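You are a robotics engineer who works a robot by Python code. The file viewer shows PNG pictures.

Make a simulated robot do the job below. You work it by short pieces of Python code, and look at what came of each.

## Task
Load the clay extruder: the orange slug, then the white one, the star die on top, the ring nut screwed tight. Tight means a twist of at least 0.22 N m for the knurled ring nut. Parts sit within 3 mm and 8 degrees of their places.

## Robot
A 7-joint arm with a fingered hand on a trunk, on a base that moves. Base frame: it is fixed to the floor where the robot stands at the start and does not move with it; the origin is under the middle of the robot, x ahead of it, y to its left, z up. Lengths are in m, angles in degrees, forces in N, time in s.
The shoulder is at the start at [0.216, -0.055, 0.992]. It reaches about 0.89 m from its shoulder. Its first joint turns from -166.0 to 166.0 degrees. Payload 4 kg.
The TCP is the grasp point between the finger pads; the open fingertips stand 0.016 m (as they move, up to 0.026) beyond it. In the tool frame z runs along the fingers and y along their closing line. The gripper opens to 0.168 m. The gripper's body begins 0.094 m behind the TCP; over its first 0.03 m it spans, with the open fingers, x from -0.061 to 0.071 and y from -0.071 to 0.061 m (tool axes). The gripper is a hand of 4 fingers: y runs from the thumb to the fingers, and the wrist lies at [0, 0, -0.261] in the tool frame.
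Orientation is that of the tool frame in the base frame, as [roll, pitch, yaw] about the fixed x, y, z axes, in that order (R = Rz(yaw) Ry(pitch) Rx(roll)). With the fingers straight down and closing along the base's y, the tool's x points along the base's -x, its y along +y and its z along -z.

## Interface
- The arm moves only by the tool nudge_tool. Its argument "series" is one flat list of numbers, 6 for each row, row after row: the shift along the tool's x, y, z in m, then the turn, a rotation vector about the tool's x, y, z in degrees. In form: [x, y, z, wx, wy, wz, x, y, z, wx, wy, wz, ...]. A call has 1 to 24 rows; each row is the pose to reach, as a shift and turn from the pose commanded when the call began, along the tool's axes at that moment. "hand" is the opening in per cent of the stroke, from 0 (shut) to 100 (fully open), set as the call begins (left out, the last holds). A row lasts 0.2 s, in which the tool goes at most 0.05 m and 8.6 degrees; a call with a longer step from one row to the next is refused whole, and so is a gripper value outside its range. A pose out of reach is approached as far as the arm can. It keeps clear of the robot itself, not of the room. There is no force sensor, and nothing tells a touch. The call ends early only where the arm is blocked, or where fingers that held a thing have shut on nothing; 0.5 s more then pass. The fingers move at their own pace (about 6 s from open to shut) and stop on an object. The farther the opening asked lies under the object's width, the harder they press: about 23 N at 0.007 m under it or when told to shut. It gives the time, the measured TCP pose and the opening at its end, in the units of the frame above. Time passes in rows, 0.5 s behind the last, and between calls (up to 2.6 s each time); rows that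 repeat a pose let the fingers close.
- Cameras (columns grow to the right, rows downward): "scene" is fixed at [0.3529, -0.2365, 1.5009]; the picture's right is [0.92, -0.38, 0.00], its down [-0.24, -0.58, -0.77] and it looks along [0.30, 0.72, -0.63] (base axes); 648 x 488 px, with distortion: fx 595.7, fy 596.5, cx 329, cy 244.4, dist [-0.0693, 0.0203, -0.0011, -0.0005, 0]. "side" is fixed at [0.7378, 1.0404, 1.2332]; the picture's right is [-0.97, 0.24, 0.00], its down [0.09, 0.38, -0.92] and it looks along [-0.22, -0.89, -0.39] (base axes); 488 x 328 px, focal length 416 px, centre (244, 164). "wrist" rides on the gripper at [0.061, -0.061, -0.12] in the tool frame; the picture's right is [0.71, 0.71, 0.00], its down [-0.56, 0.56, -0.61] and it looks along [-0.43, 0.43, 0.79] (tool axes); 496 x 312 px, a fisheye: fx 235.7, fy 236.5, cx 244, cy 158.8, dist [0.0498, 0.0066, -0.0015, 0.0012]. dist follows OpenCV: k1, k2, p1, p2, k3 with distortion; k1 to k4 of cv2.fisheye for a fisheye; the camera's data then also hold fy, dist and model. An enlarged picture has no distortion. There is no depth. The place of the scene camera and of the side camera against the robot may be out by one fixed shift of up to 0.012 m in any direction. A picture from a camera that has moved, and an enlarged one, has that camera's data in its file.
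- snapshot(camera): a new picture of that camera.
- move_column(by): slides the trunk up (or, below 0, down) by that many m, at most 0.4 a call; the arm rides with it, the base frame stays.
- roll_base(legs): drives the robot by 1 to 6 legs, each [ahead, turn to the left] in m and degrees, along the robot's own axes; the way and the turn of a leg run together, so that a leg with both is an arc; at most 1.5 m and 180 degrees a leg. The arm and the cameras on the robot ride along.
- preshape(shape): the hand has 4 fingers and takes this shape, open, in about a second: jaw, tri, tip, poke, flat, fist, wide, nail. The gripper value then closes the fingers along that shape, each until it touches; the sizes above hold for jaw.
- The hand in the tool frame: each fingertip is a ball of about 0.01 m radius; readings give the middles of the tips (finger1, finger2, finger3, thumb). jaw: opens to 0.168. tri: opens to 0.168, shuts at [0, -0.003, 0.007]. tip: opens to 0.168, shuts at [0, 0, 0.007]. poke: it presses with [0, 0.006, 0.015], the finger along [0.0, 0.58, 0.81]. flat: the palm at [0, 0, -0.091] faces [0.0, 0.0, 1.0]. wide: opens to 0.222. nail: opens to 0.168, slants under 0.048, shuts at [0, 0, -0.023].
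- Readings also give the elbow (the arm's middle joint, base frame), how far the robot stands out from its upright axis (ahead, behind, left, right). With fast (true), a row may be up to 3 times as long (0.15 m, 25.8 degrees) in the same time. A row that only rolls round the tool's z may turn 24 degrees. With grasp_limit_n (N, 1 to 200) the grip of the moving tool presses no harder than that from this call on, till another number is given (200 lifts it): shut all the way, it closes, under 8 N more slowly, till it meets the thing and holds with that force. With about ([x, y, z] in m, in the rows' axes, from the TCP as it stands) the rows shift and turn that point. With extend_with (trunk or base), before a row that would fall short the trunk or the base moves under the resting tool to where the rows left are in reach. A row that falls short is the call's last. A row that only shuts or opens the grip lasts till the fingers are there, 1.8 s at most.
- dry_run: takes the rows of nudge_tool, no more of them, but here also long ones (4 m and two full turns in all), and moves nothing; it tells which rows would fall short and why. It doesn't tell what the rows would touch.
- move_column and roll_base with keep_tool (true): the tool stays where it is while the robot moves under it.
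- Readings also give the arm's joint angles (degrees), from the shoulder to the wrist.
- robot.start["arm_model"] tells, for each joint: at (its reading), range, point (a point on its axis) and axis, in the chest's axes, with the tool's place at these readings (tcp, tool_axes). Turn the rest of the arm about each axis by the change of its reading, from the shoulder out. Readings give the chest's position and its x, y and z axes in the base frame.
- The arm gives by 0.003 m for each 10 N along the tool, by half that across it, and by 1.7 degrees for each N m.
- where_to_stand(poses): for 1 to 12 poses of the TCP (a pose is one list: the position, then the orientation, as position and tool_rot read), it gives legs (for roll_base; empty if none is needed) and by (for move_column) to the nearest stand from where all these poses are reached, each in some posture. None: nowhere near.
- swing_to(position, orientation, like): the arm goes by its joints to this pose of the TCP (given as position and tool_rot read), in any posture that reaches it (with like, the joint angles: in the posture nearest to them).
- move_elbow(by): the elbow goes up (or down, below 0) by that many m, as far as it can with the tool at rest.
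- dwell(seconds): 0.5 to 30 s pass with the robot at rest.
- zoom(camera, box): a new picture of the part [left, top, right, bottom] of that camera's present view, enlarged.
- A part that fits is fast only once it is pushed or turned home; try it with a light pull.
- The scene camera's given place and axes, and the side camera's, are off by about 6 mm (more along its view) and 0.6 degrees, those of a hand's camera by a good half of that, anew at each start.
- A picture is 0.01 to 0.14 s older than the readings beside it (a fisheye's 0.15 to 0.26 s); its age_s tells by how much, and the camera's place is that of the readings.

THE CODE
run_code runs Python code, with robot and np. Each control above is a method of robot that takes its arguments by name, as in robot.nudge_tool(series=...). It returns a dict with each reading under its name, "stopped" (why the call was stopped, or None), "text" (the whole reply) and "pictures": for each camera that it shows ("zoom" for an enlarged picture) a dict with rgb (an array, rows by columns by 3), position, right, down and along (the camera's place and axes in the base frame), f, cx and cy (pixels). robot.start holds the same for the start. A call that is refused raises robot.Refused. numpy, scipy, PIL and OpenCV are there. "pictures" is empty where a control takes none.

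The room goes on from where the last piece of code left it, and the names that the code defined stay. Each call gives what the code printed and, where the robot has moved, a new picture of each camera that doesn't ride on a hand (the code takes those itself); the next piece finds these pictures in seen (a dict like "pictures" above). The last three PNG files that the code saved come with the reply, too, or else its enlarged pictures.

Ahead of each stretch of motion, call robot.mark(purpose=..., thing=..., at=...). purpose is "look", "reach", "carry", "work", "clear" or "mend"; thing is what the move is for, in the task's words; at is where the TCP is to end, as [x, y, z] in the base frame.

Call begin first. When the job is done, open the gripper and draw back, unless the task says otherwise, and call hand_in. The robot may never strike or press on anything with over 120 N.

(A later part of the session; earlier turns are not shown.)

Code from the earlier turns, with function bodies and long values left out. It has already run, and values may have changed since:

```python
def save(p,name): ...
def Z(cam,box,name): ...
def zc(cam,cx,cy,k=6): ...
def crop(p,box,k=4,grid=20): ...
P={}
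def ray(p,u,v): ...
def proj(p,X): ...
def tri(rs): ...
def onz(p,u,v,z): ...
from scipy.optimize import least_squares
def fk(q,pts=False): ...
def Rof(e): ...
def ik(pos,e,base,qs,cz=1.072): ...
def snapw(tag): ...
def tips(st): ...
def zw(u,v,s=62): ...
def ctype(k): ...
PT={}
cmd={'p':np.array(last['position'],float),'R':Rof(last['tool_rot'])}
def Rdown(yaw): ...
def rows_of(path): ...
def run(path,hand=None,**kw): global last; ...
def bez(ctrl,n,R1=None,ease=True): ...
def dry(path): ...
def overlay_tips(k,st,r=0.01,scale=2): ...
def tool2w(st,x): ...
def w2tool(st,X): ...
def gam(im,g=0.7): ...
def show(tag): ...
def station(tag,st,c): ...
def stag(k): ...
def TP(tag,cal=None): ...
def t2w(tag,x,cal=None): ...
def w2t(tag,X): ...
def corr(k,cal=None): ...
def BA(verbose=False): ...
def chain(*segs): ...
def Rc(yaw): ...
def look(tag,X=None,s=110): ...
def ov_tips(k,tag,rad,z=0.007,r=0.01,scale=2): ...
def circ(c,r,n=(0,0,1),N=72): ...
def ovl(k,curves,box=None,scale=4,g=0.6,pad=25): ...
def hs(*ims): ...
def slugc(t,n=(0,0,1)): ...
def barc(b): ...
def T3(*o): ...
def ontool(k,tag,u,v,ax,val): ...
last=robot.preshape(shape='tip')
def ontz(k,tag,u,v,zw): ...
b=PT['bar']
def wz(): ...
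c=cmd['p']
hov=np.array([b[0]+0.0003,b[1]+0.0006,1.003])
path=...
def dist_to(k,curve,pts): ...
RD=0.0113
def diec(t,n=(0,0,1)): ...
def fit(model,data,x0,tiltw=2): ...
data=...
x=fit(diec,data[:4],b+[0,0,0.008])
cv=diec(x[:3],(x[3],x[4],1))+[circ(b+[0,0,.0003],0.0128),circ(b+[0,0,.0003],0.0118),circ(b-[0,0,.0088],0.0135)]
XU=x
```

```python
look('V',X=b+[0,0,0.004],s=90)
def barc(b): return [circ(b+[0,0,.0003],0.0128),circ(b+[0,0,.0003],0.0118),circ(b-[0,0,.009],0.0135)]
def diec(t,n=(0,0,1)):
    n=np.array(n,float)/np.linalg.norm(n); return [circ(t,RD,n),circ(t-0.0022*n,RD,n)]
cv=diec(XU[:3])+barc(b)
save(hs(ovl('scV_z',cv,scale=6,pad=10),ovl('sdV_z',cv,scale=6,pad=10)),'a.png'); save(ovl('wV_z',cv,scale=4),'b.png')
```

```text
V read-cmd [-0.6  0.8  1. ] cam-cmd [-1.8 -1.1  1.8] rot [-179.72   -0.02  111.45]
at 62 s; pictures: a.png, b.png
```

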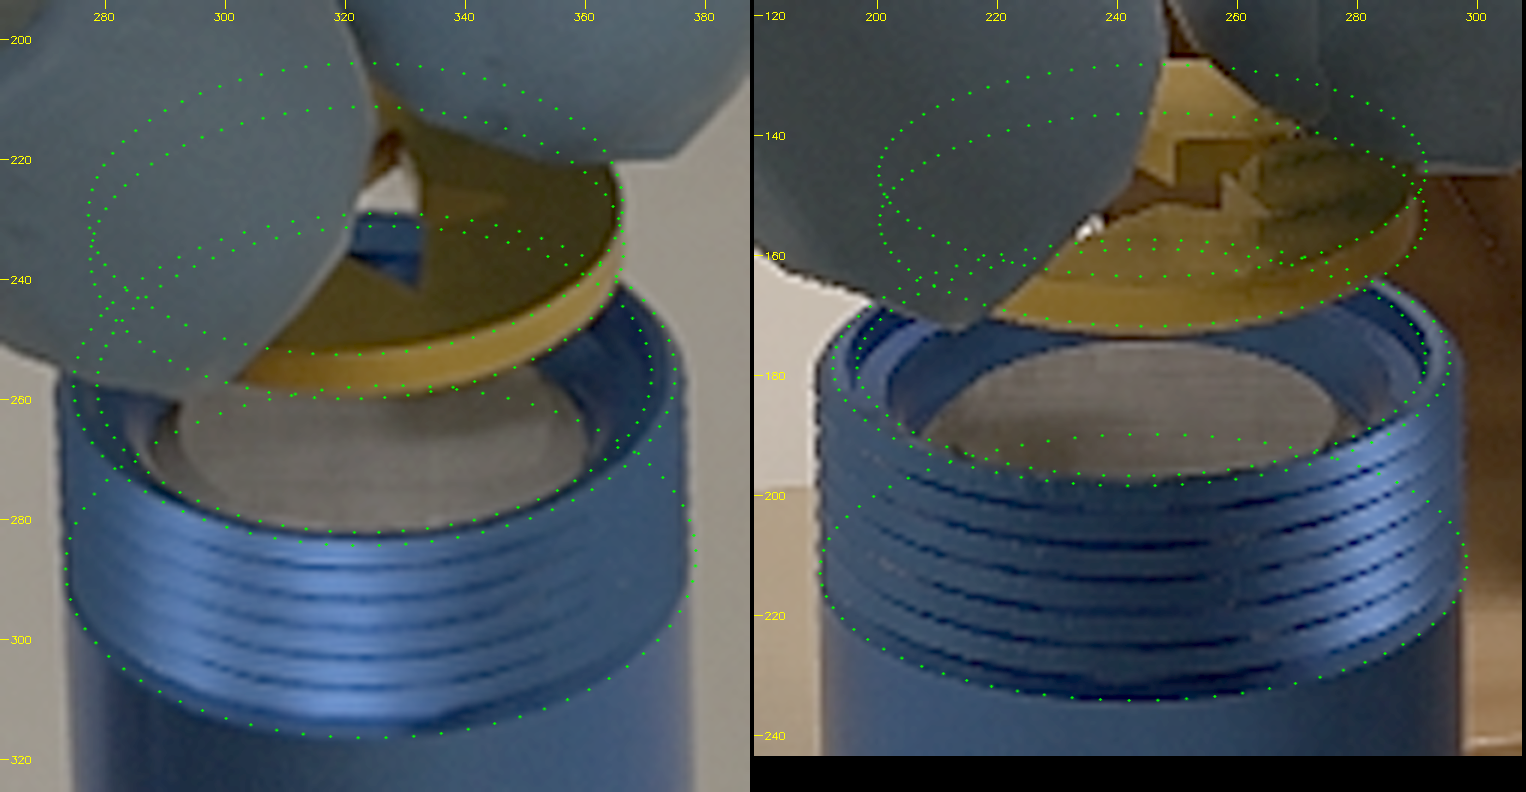

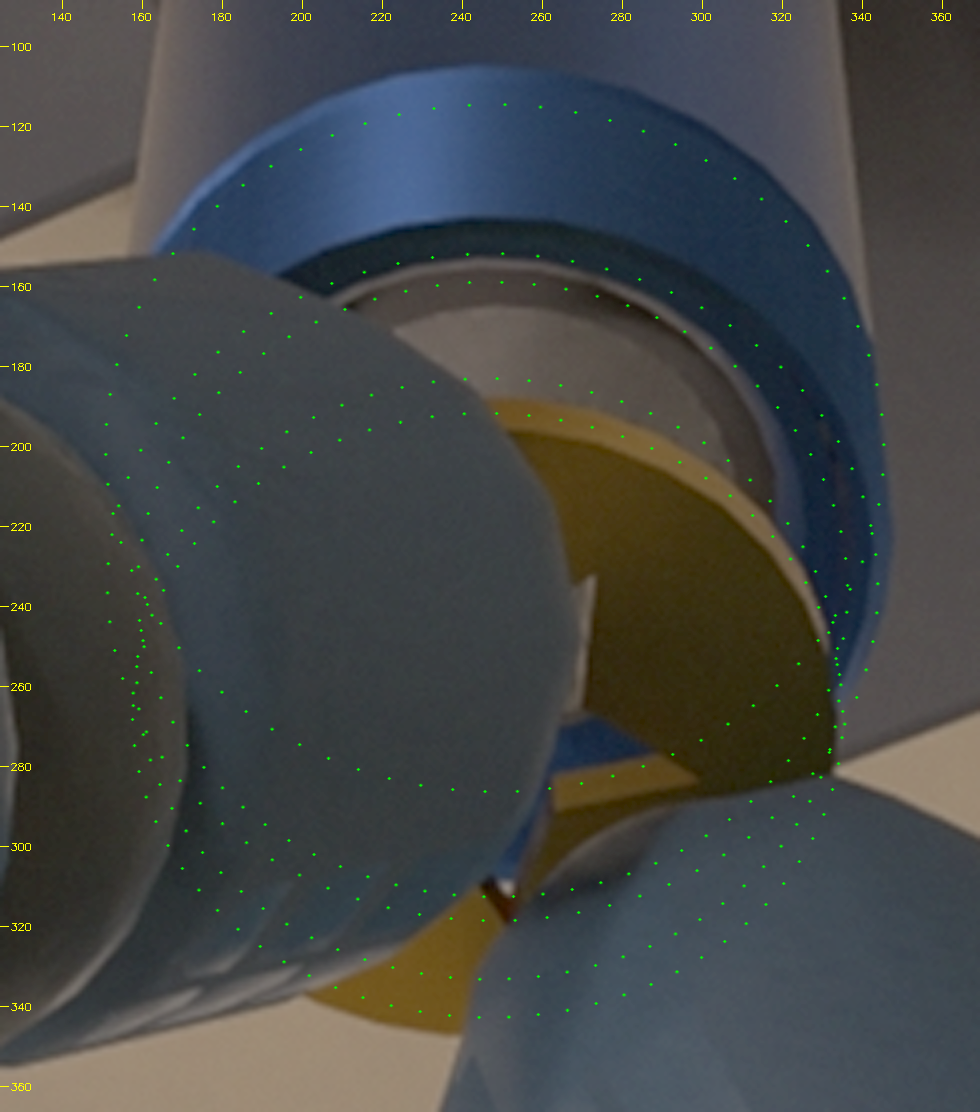

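```python
last=robot.dwell(seconds=0.5)
look('V',X=b+[0,0,0.004],s=90)
cv=diec(XU[:3])+barc(b)
save(hs(ovl('scV_z',cv,scale=6,pad=10),ovl('sdV_z',cv,scale=6,pad=10)),'a.png'); save(ovl('wV_z',cv,scale=4),'b.png')
```

```text
V read-cmd [-0.4  0.7  1.2] cam-cmd [-1.7 -1.2  2. ] rot [-179.73   -0.04  111.45]
at 62 s; pictures: scene, side, a.png, b.png
```

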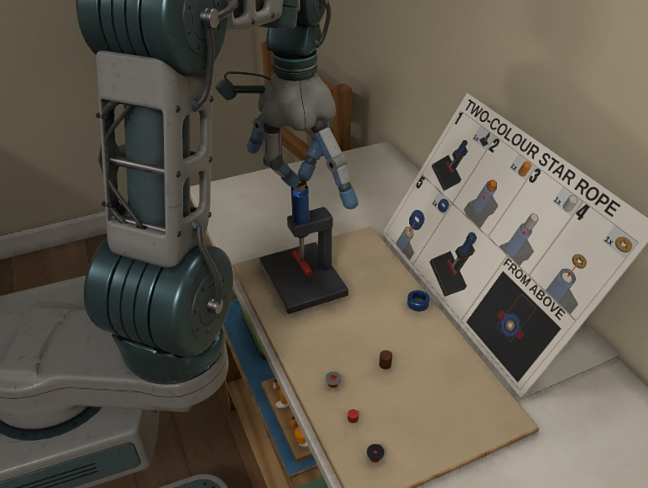

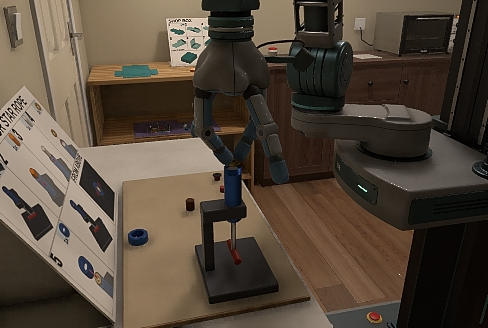

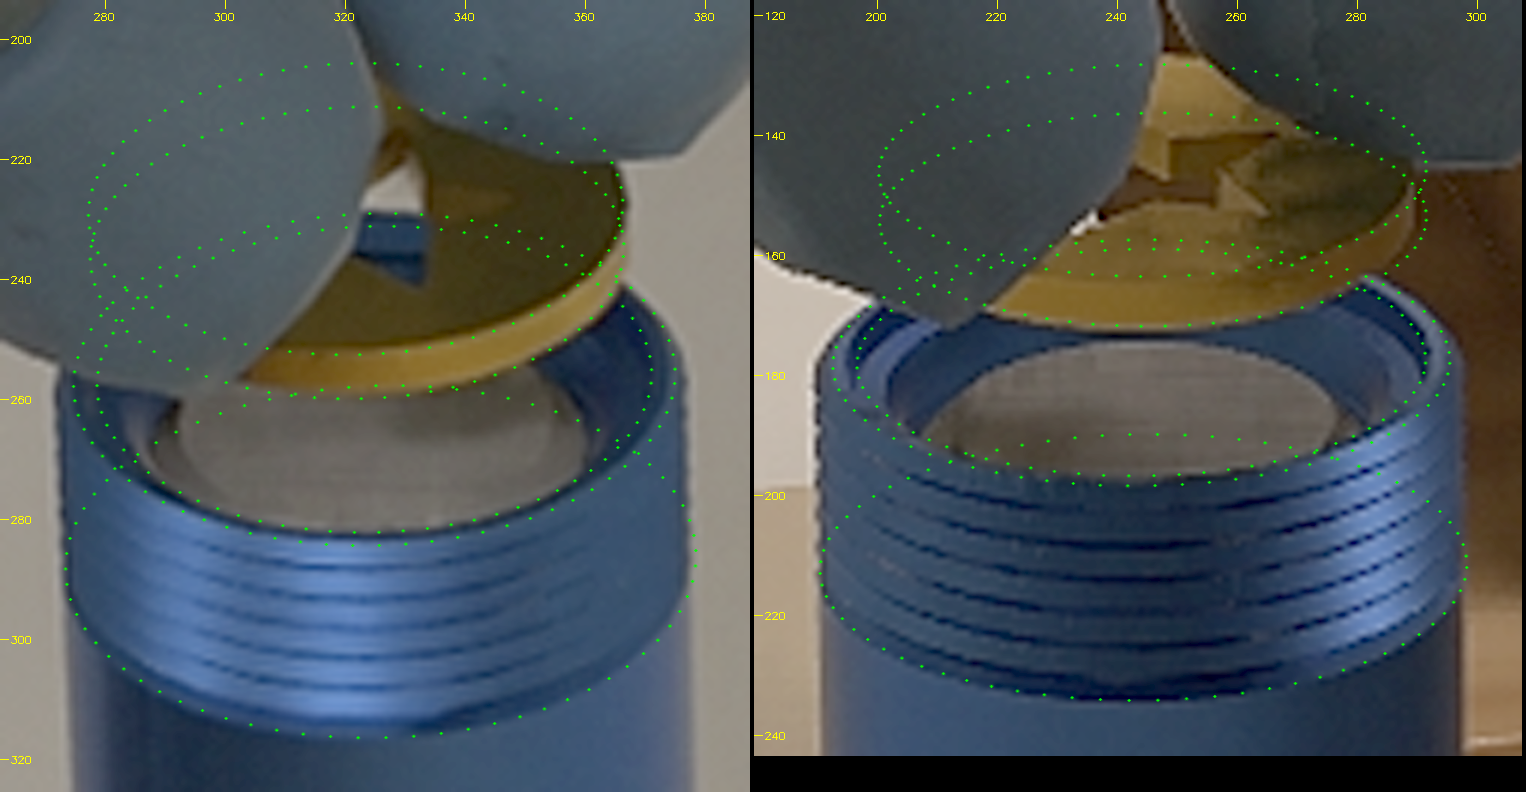

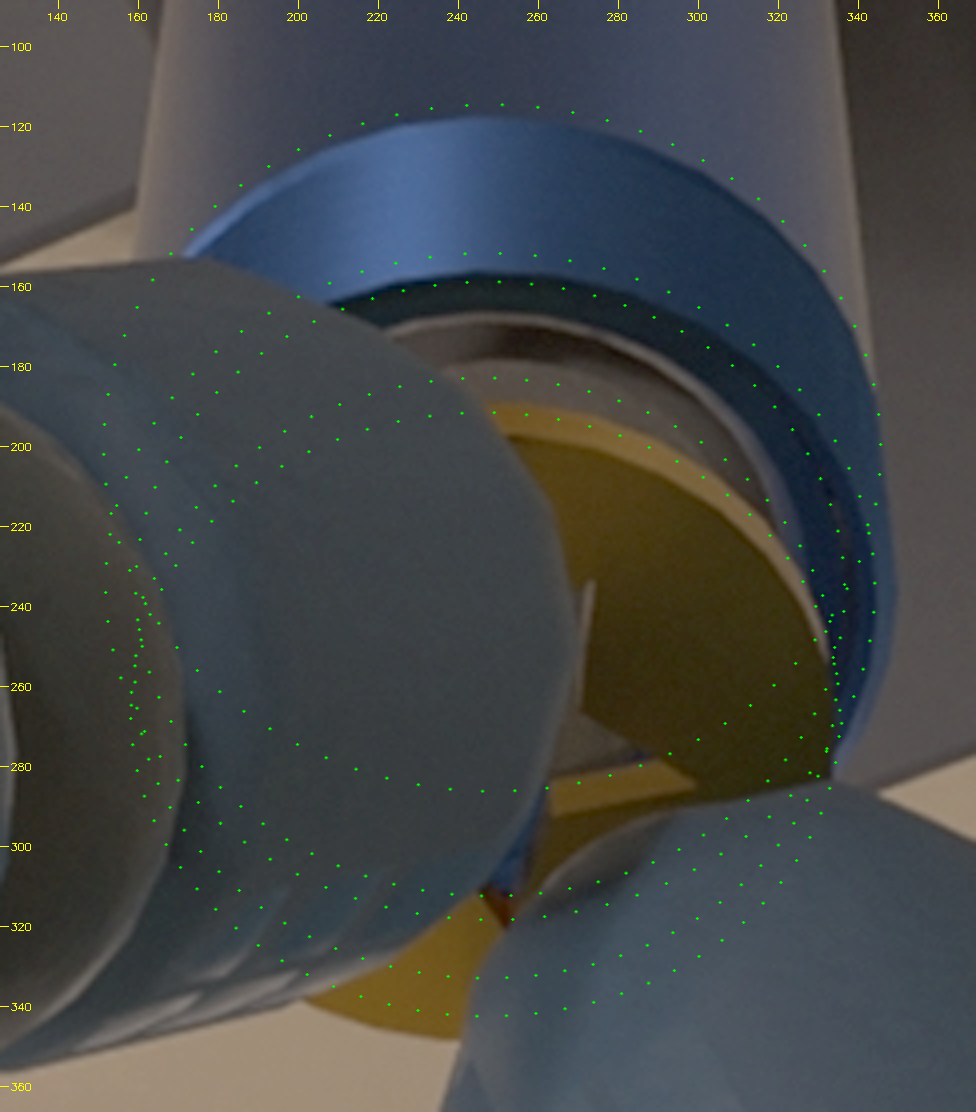

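```python
c=cmd['p']+[0.0003,0.00015,0]
r=run([(c+[0,0,-z],cmd['R']) for z in (0.002,0.0042,0.0058,0.0061)])
look('W',X=b+[0,0,0.004],s=90)
cv=diec(b+[0,0,0.003])+barc(b)[2:]
save(hs(ovl('scW_z',cv,scale=6,pad=10),ovl('sdW_z',cv,scale=6,pad=10)),'a.png'); save(ovl('wW_z',cv,scale=4),'b.png')
```

```text
stopped None t 63.4 pos [0.6229, 0.4938, 1.0002] cmd [0.6223 0.4943 0.9969] rot [-179.7, -0.1, 111.5] open 0.0024
  q [25.4, -72.3, 7.7, 103.0, -0.3, 69.6, 24.9] tips [[0.1072, 0.0002, 0.0], [0.0003, 0.0118, 0.0075], [-0.1072, 0.0005, 0.0006], [-0.0002, -0.0113, 0.0071]] chest [0.1704, 0.3162, 1.0711]
W read-cmd [ 0.6 -0.5  3.3] cam-cmd [-1.3 -0.1  1.4] rot [-179.7    -0.11  111.44]
at 63 s; pictures: scene, side, a.png, b.png
```

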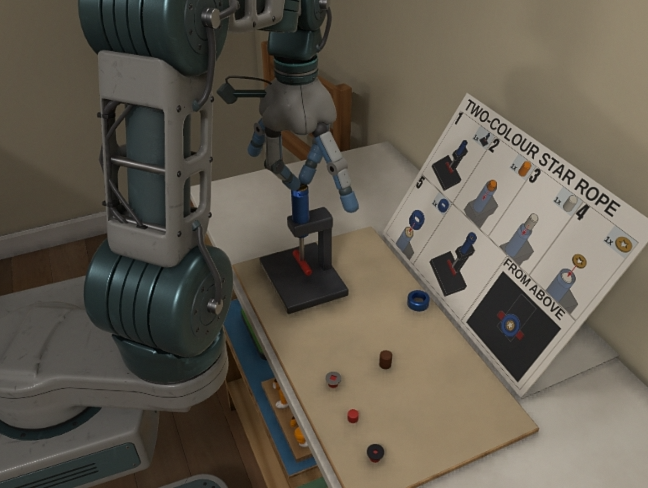

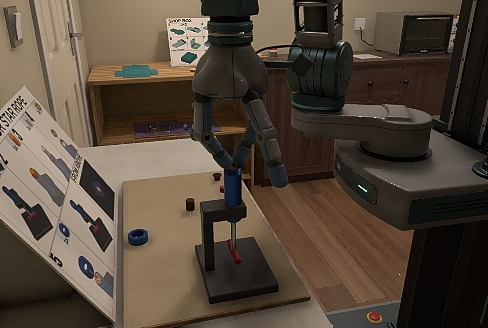

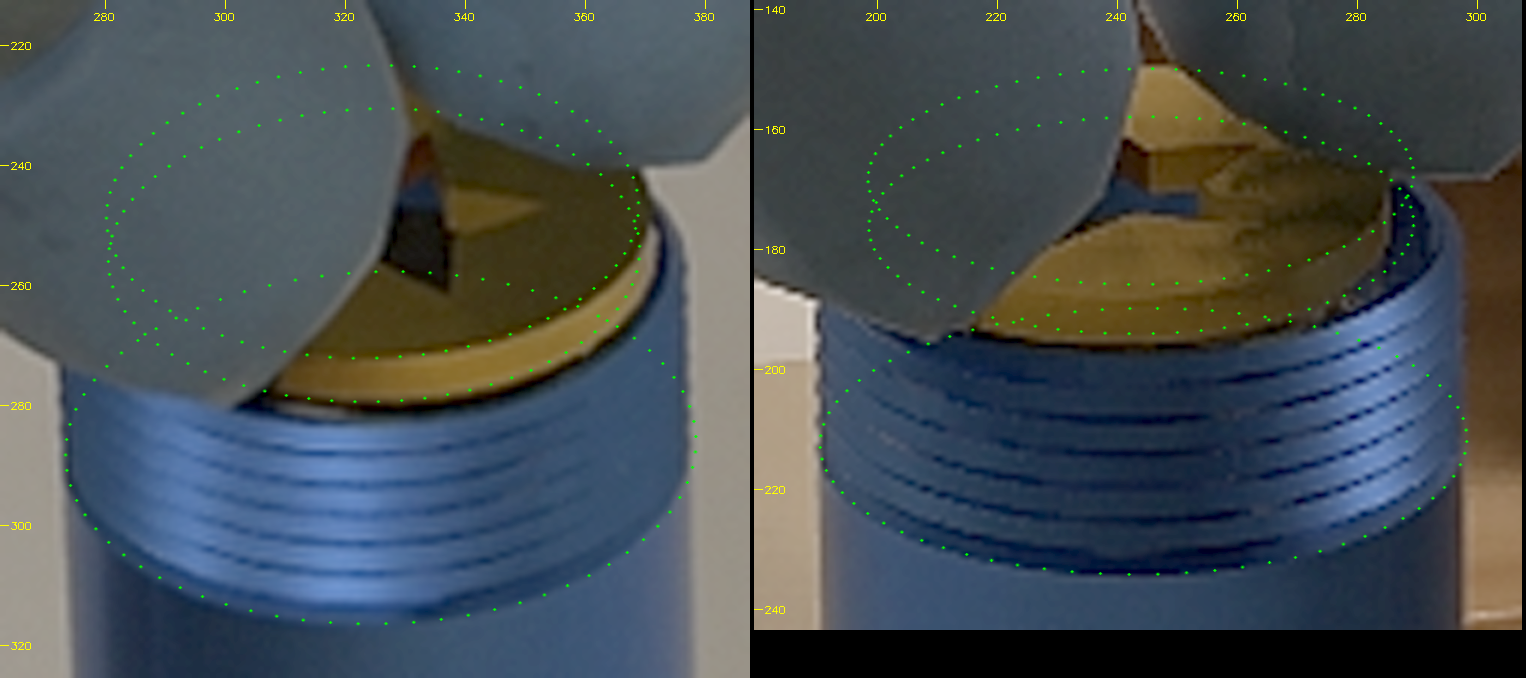

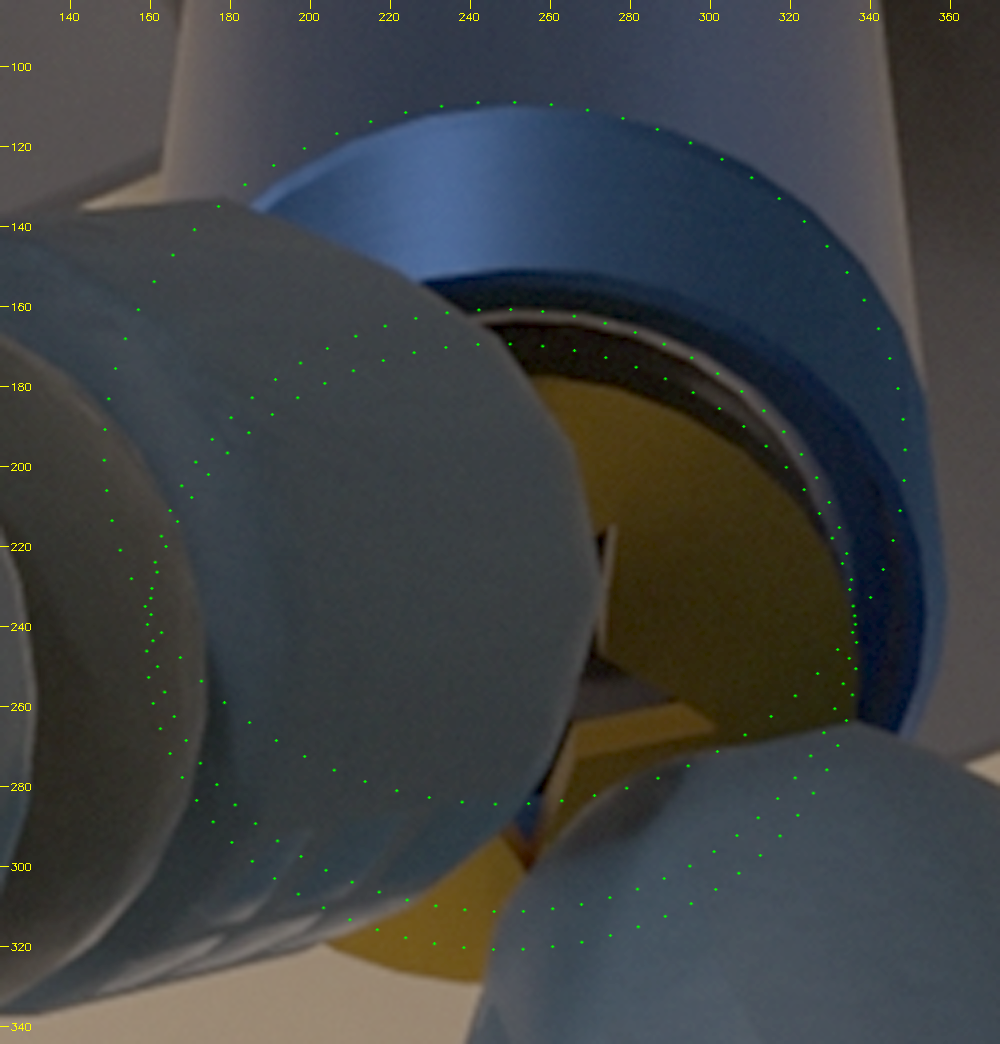

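```python
c=cmd['p']+[-0.00065,0.0003,-0.0002]
r=run([(c,cmd['R']),(c+[0,0,-0.0003],cmd['R'])])
look('X',X=b+[0,0,0.004],s=90)
cv=diec(b+[0,0,0.0026])+barc(b)[2:]
save(hs(ovl('scX_z',cv,scale=6,pad=10),ovl('sdX_z',cv,scale=6,pad=10)),'a.png'); save(ovl('wX_z',cv,scale=4),'b.png')
```

```text
stopped None t 63.9 pos [0.6218, 0.4941, 0.9969] cmd [0.6216 0.4946 0.9964] rot [-179.8, 0.0, 111.2] open 0.0024
  q [25.3, -72.5, 7.6, 103.2, -0.3, 69.4, 25.0] tips [[0.1072, 0.0002, 0.0], [0.0003, 0.0118, 0.0075], [-0.1072, 0.0005, 0.0006], [-0.0002, -0.0113, 0.0071]] chest [0.1703, 0.316, 1.0711]
X read-cmd [ 0.2 -0.5  0.5] cam-cmd [-2.3 -1.4  0.3] rot [-179.74   -0.    111.27]
at 64 s; pictures: scene, side, a.png, b.png
```

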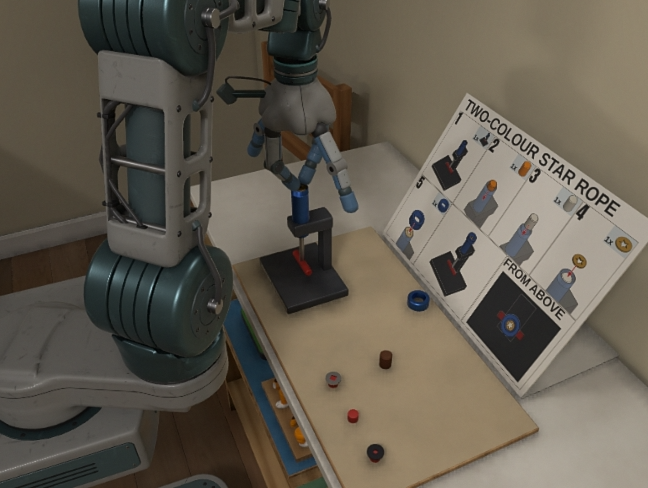

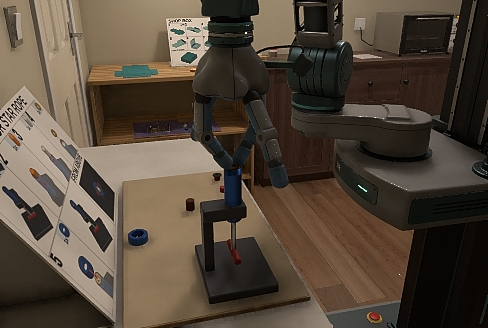

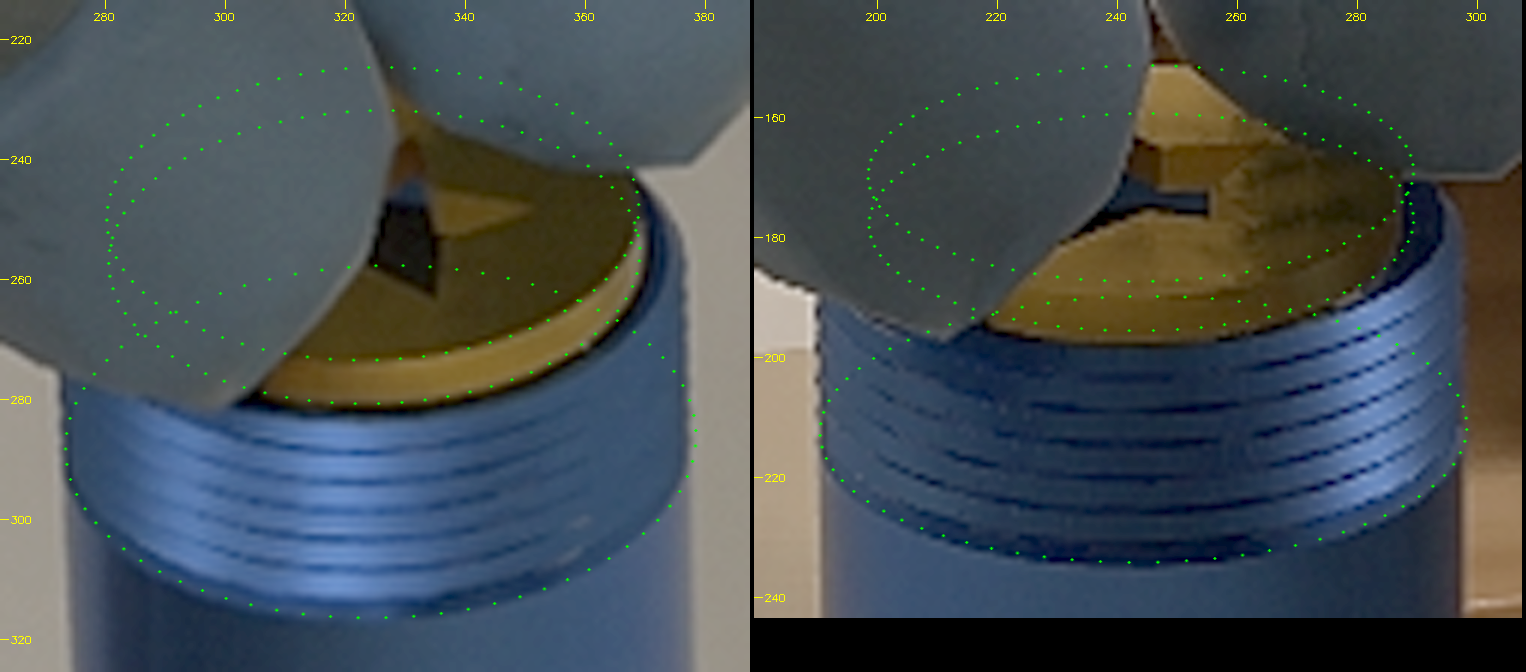

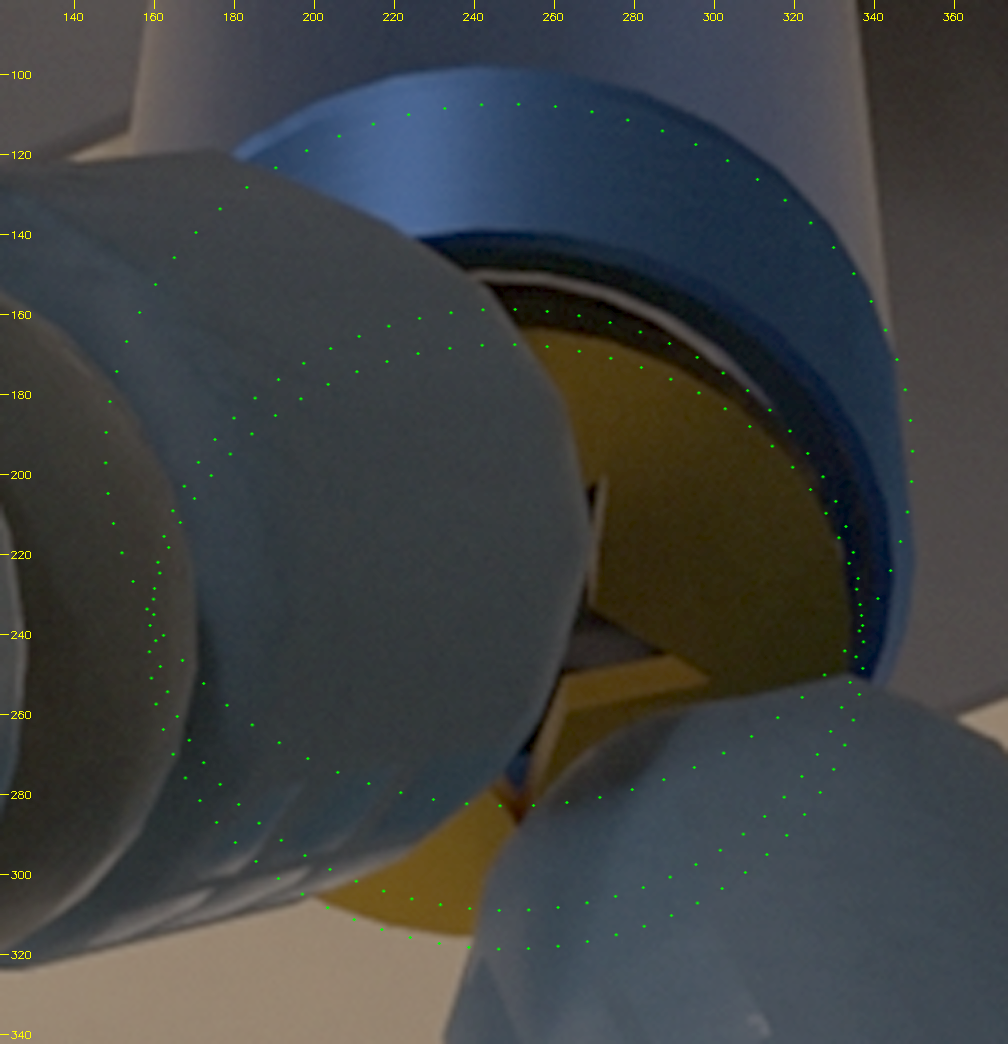

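```python
c=cmd['p']+[-0.0003,-0.00005,0]
r=run([(c,cmd['R'])])
robot.mark(purpose='clear',thing='star die',at=[b[0],b[1],1.0])
r=run([(c,cmd['R'])],hand=14)
look('Y',X=b+[0,0,0.004],s=90)
cv=barc(b)[2:]+[circ(b+[0,0,0.012],0.0001)]
save(hs(ovl('scY_z',cv,scale=6,pad=10),ovl('sdY_z',cv,scale=6,pad=10)),'a.png'); save(ovl('wY_z',cv,scale=3,pad=50),'b.png')
```

```text
stopped None t 64.2 pos [0.6218, 0.4941, 0.9969] cmd [0.6213 0.4946 0.9964] rot [-179.7, 0.0, 111.4] open 0.0024
  q [25.3, -72.5, 7.6, 103.2, -0.2, 69.4, 25.0] tips [[0.1072, 0.0002, 0.0], [0.0003, 0.0118, 0.0075], [-0.1072, 0.0005, 0.0006], [-0.0002, -0.0113, 0.0071]] chest [0.1704, 0.316, 1.0711]
stopped None t 65.3 pos [0.6218, 0.4942, 0.9964] cmd [0.6213 0.4946 0.9964] rot [-179.6, 0.0, 111.4] open 0.0242
  q [25.3, -72.5, 7.7, 103.2, -0.3, 69.4, 25.0] tips [[0.1238, 0.0003, -0.0128], [-0.0004, 0.0209, 0.007], [-0.1242, 0.0, -0.0121], [-0.0005, -0.0211, 0.0064]] chest [0.1704, 0.3161, 1.0711]
Y read-cmd [ 0.5 -0.4  0. ] cam-cmd [-2.1 -1.2 -0.3] rot [-179.62   -0.    111.39]
at 65 s; pictures: scene, side, a.png, b.png
```

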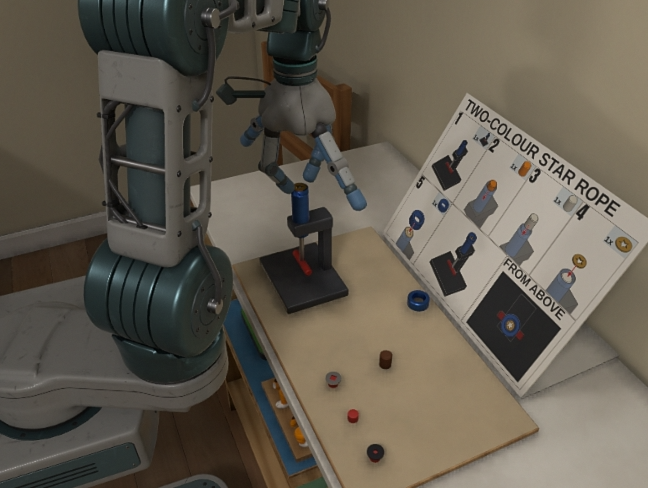

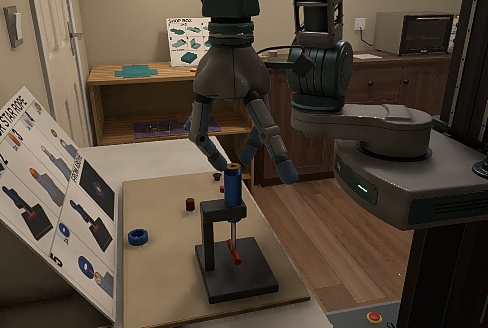

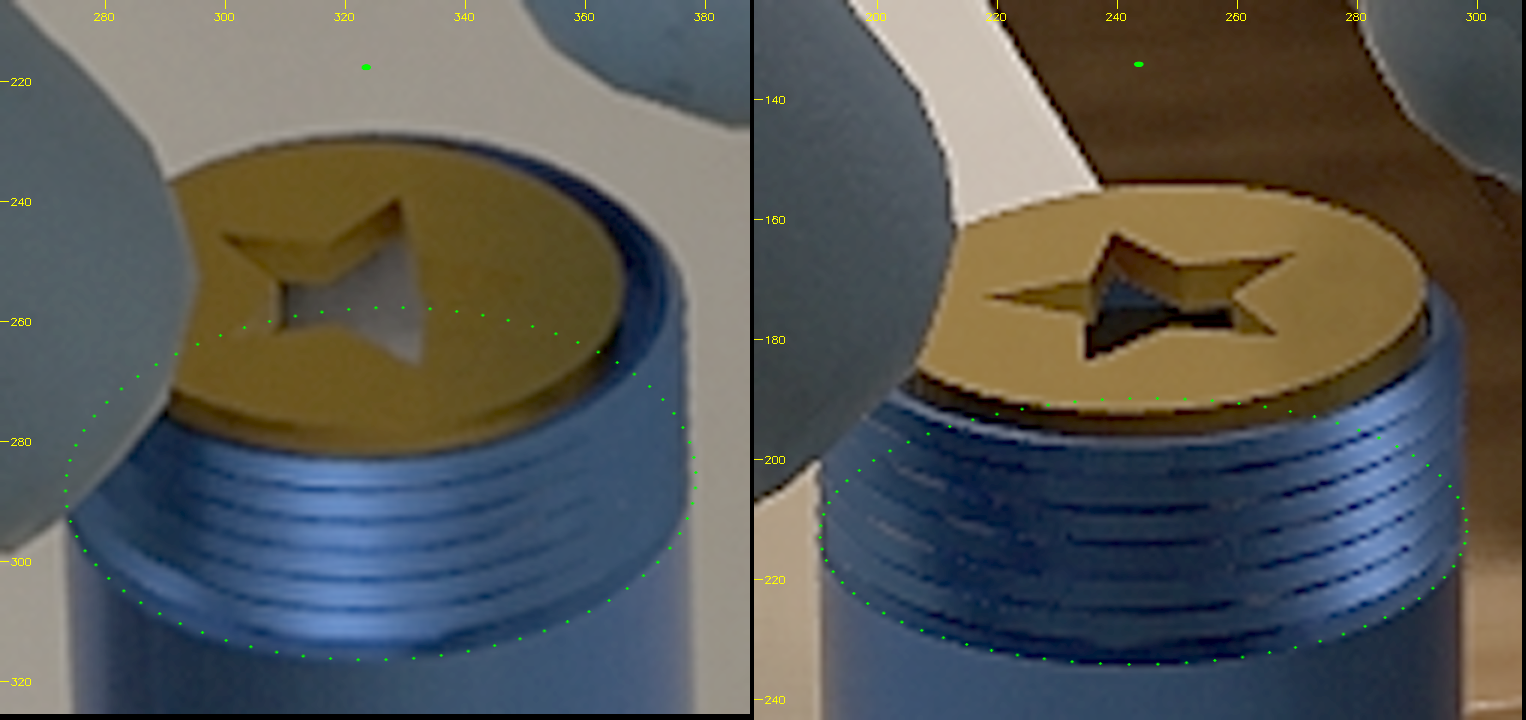

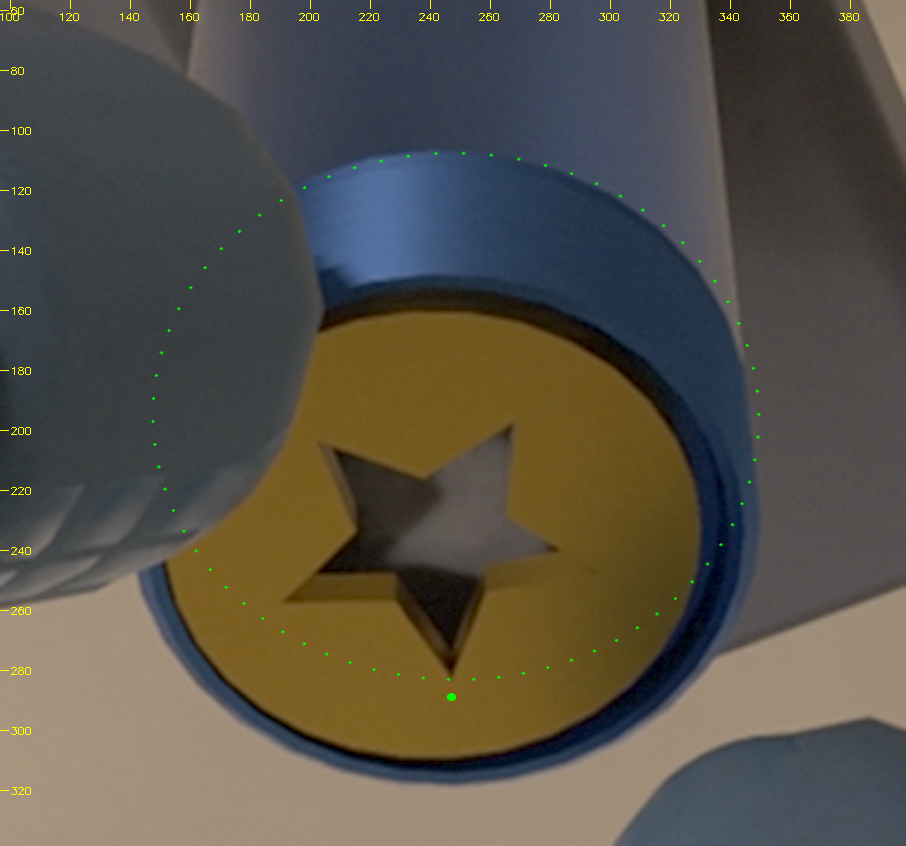

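```python
last=robot.dwell(seconds=0.5)
look('Y',X=b+[0,0,0.004],s=90)
def edgefit(model,ks,x0,idx=0,rng=3,it=3,mask=None):
    # follow the yellow outline of the die's top face
    from scipy.ndimage import map_coordinates,gaussian_filter
    x=np.array(x0,float)
    for _ in range(it):
        data=[]
        for k in ks:
            im=P[k]['rgb'].astype(float); Y=gaussian_filter(im[...,0]-im[...,2],0.7)
            uv=proj(corr(k),model(x[:3],(x[3],x[4],1))[idx]); t=np.roll(uv,-1,0)-np.roll(uv,1,0); nn=np.stack([t[:,1],-t[:,0]],1); nn/=np.linalg.norm(nn,axis=1)[:,None]
            nn*=np.sign(((uv-uv.mean(0))*nn).sum(1))[:,None]
            s=np.arange(-rng,rng+.01,.2); pts=[]
            for q,m in zip(uv,nn):
                pr=map_coordinates(Y,[q[1]+s*m[1],q[0]+s*m[0]],order=3); g=np.gradient(pr); i=g.argmin()
                if g[i]<-1.2 and 1<i<len(s)-2: pts.append(q+s[i]*m)
            data.append((k,idx,pts))
        def f(x):
            cs=model(x[:3],(x[3],x[4],1)); res=[]
            for k,i,pts in data: res+=dist_to(k,cs[i],pts)
            return np.array(res)
        r=least_squares(f,x,x_scale=[.001]*3+[.05]*2,loss='soft_l1',f_scale=0.4); x=r.x
    print([len(d[2]) for d in data],'med res',np.median(np.abs(r.fun)).round(2)); return x
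x=edgefit(diec,['scY_z','sdY_z'],np.r_[b+[-0.0008,-0.0003,0.0013],0.06,0.02])
print((x[:3]-b)*1000,np.degrees(x[3:]))
cv=diec(x[:3],(x[3],x[4],1))[:1]+barc(b)[2:]
save(hs(ovl('scY_z',cv,scale=6,pad=10),ovl('sdY_z',cv,scale=6,pad=10)),'a.png'); save(ovl('wY_z',cv,scale=3,pad=50),'b.png')
```

```text
Y read-cmd [ 0.5 -0.5  0. ] cam-cmd [-2.1 -1.2 -0.3] rot [-179.62   -0.    111.38]
[40, 59] med res 0.2
[-0.6213 -0.2429  1.3814] [2.4425 0.248 ]
at 66 s; pictures: scene, side, a.png, b.png
```

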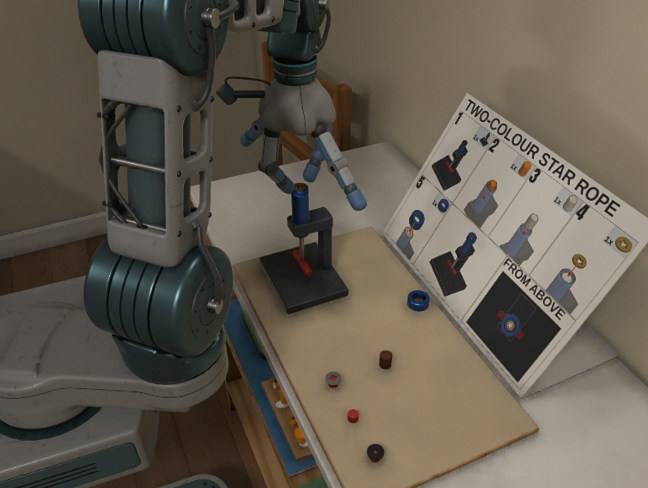

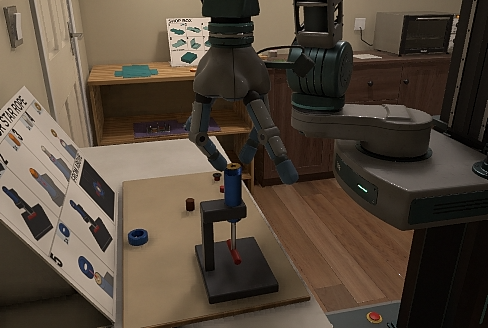

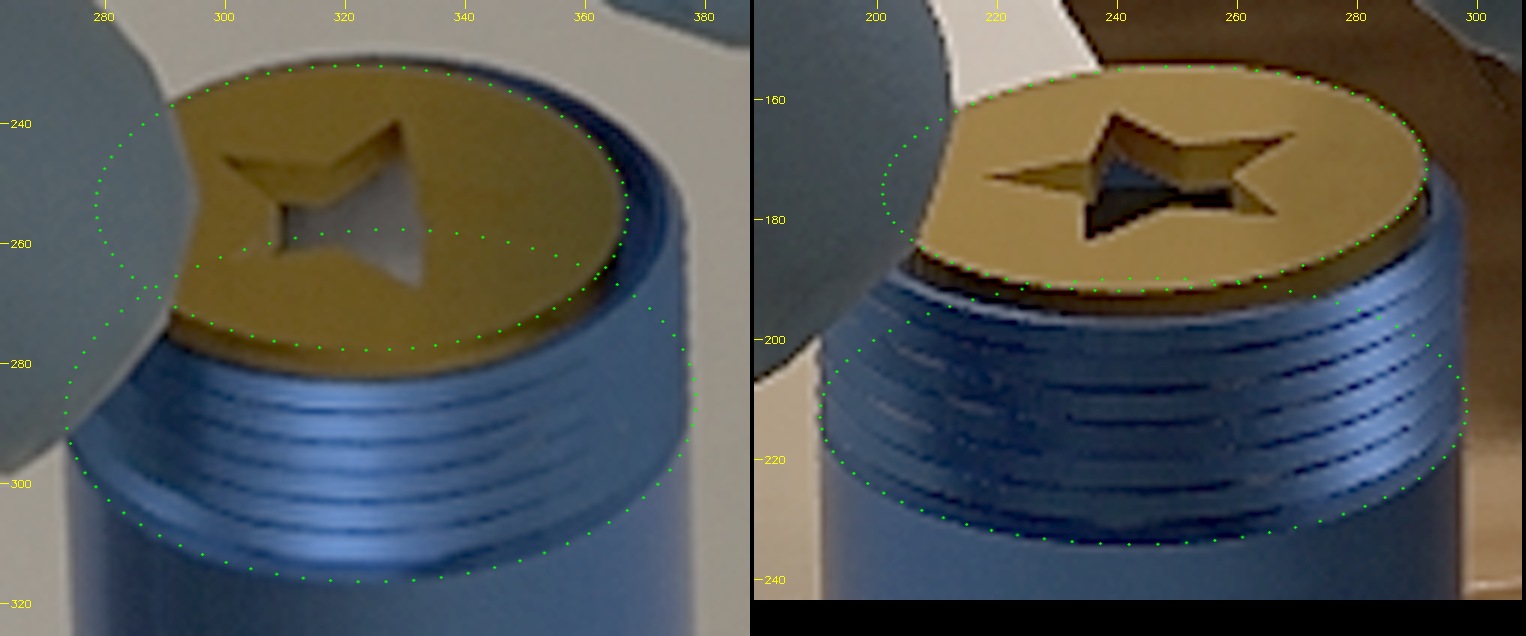

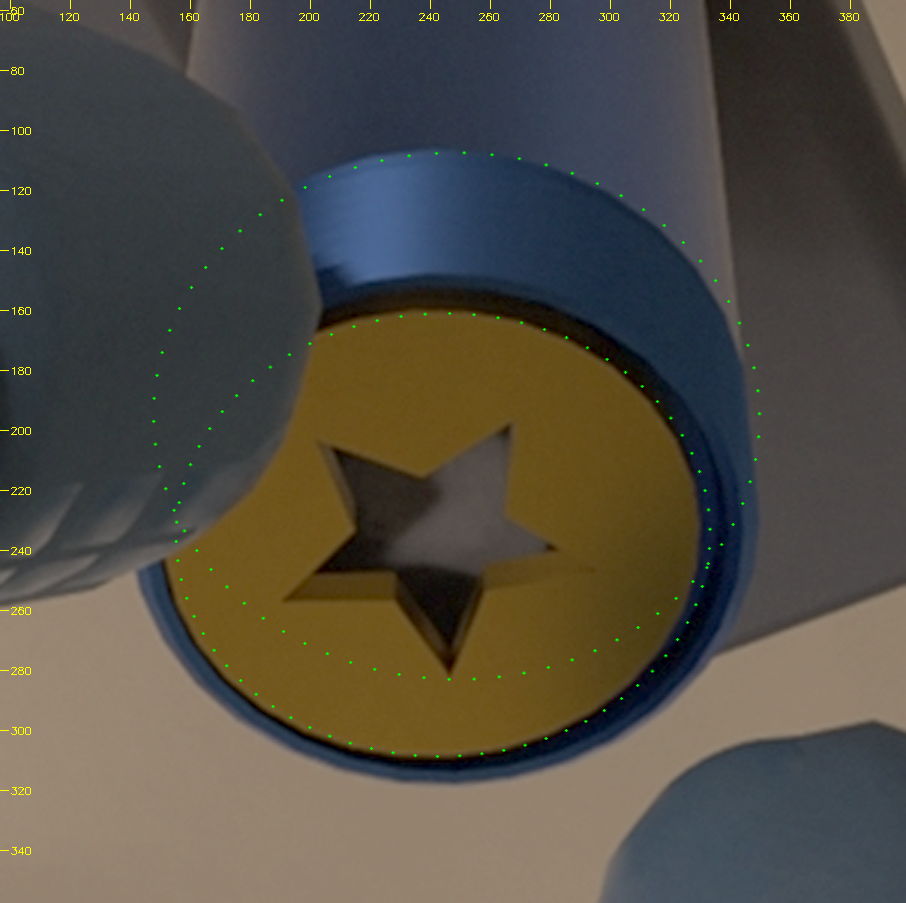

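```python
c=cmd['p'].copy(); R=cmd['R']; s=np.array([0.0135,0.006,0])
robot.mark(purpose='work',thing='star die',at=list(c+s))
r=run([(c+0.3*s+[0,0,0.004],R),(c+0.8*s+[0,0,0.005],R),(c+s+[0,0,0.003],R),(c+s+[0.0002,0.0001,0.001],R),(c+s+[0.0004,0.00015,-0.0008],R)])
robot.mark(purpose='clear',thing='star die',at=list(c+s+[0,0,0.025]))
r=run([(c+s+[0.0004,0,0.004],R),(c+s+[0.002,-0.002,0.014],R),(c+s+[0.006,-0.006,0.025],R)])
look('Z',X=b+[0,0,0.004],s=90)
x=edgefit(diec,['scZ_z','sdZ_z'],np.r_[b+[0,0,0.0009],0.0,0.0])
print((x[:3]-b)*1000,np.degrees(x[3:]))
cv=diec(x[:3],(x[3],x[4],1))[:1]+barc(b)[2:]
save(hs(ovl('scZ_z',cv,scale=6,pad=10),ovl('sdZ_z',cv,scale=6,pad=10)),'a.png')
```

```text
stopped None t 67.3 pos [0.6363, 0.4988, 0.9978] cmd [0.6352 0.5007 0.9956] rot [-179.6, 0.0, 111.4] open 0.0245
  q [24.2, -70.1, 9.9, 100.3, -0.4, 70.0, 23.9] tips [[0.1238, 0.0003, -0.0128], [-0.0004, 0.0209, 0.007], [-0.1242, 0.0, -0.0121], [-0.0005, -0.0211, 0.0064]] chest [0.1702, 0.316, 1.0711]
stopped None t 68.4 pos [0.6412, 0.4934, 1.023] cmd [0.6408 0.4946 1.0214] rot [-179.7, 0.0, 111.4] open 0.0232
  q [23.6, -68.2, 8.3, 97.1, -0.5, 74.7, 22.6] tips [[0.1238, 0.0003, -0.0128], [-0.0004, 0.0209, 0.007], [-0.1242, 0.0, -0.0121], [0.0, -0.0221, 0.0071]] chest [0.1705, 0.3162, 1.0711]
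Z read-cmd [ 0.4 -1.2  1.6] cam-cmd [-2.7 -1.4  1.9] rot [-179.69   -0.06  111.47]
[51, 72] med res 0.22
[-0.4051 -0.1146  1.0468] [0.3991 0.1309]
at 68 s; pictures: scene, side, a.png
```

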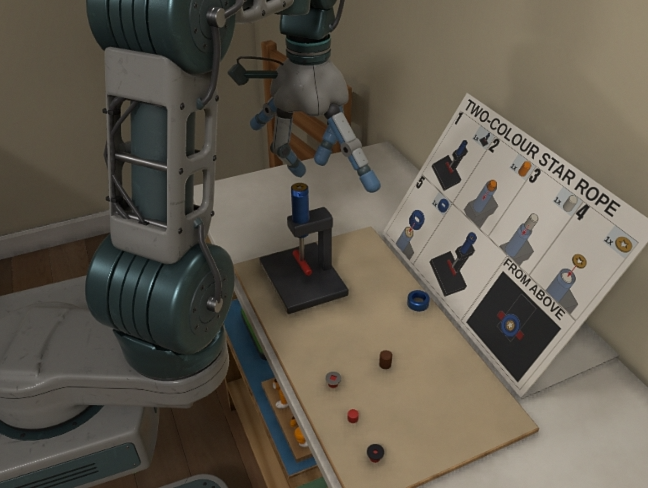

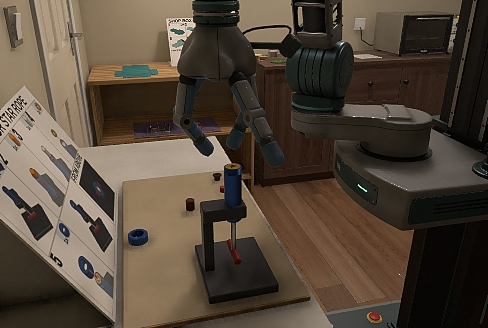

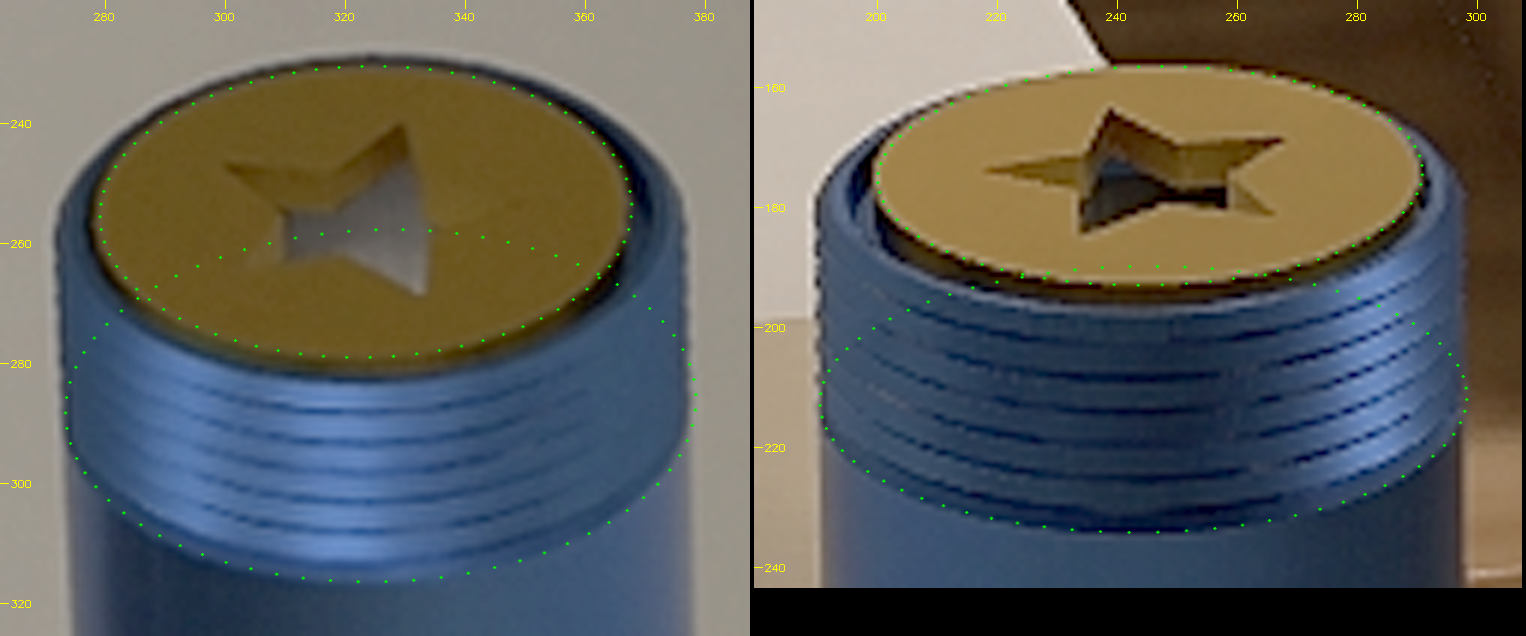

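```python
nv=PT['nut']
robot.mark(purpose='reach',thing='ring nut',at=[nv[0],nv[1],0.8085])
last=robot.preshape(shape='jaw'); print(last['stopped'],last['fingertips'])
c=cmd['p']; t=np.array([nv[0],nv[1]+0.0006,0.8082])
path=chain(([[0.68,0.43,1.05],[t[0]-0.01,t[1],1.03],[t[0],t[1],0.865]],18,Rdown(225),False),([t],6,None,True))
dry(path)
r=run(path,hand=30)
look('a',X=nv,s=120); show('a')
```

```text
None [[0.0937, 0.0001, 0.0065], [-0.0008, 0.0921, 0.0077], [-0.0939, 0.0001, 0.0063], [0.0005, -0.0918, 0.006]]
every row is in reach
fingertips at the last pose, as now bent (base frame): [[0.708, 0.297, 0.803], [0.71, 0.428, 0.802], [0.841, 0.43, 0.803], [0.84, 0.298, 0.802]]
stopped None t 74.6 pos [0.7739, 0.363, 0.8085] cmd [0.7753 0.3637 0.8082] rot [-179.8, 0.1, -135.1] open 0.0503
  q [39.6, -61.2, 44.2, 87.7, 0.1, 47.9, -114.5] tips [[0.0356, -0.0002, 0.007], [0.0002, 0.0343, 0.0072], [-0.034, 0.0006, 0.007], [0.0, -0.0353, 0.006]] chest [0.1703, 0.316, 1.0716]
a read-cmd [-1.4 -0.7  0.3] cam-cmd [-0.8 -2.1  0.5] rot [-179.85    0.03 -135.1 ]
at 75 s; pictures: scene, side, a.png, b.png, c.png
```

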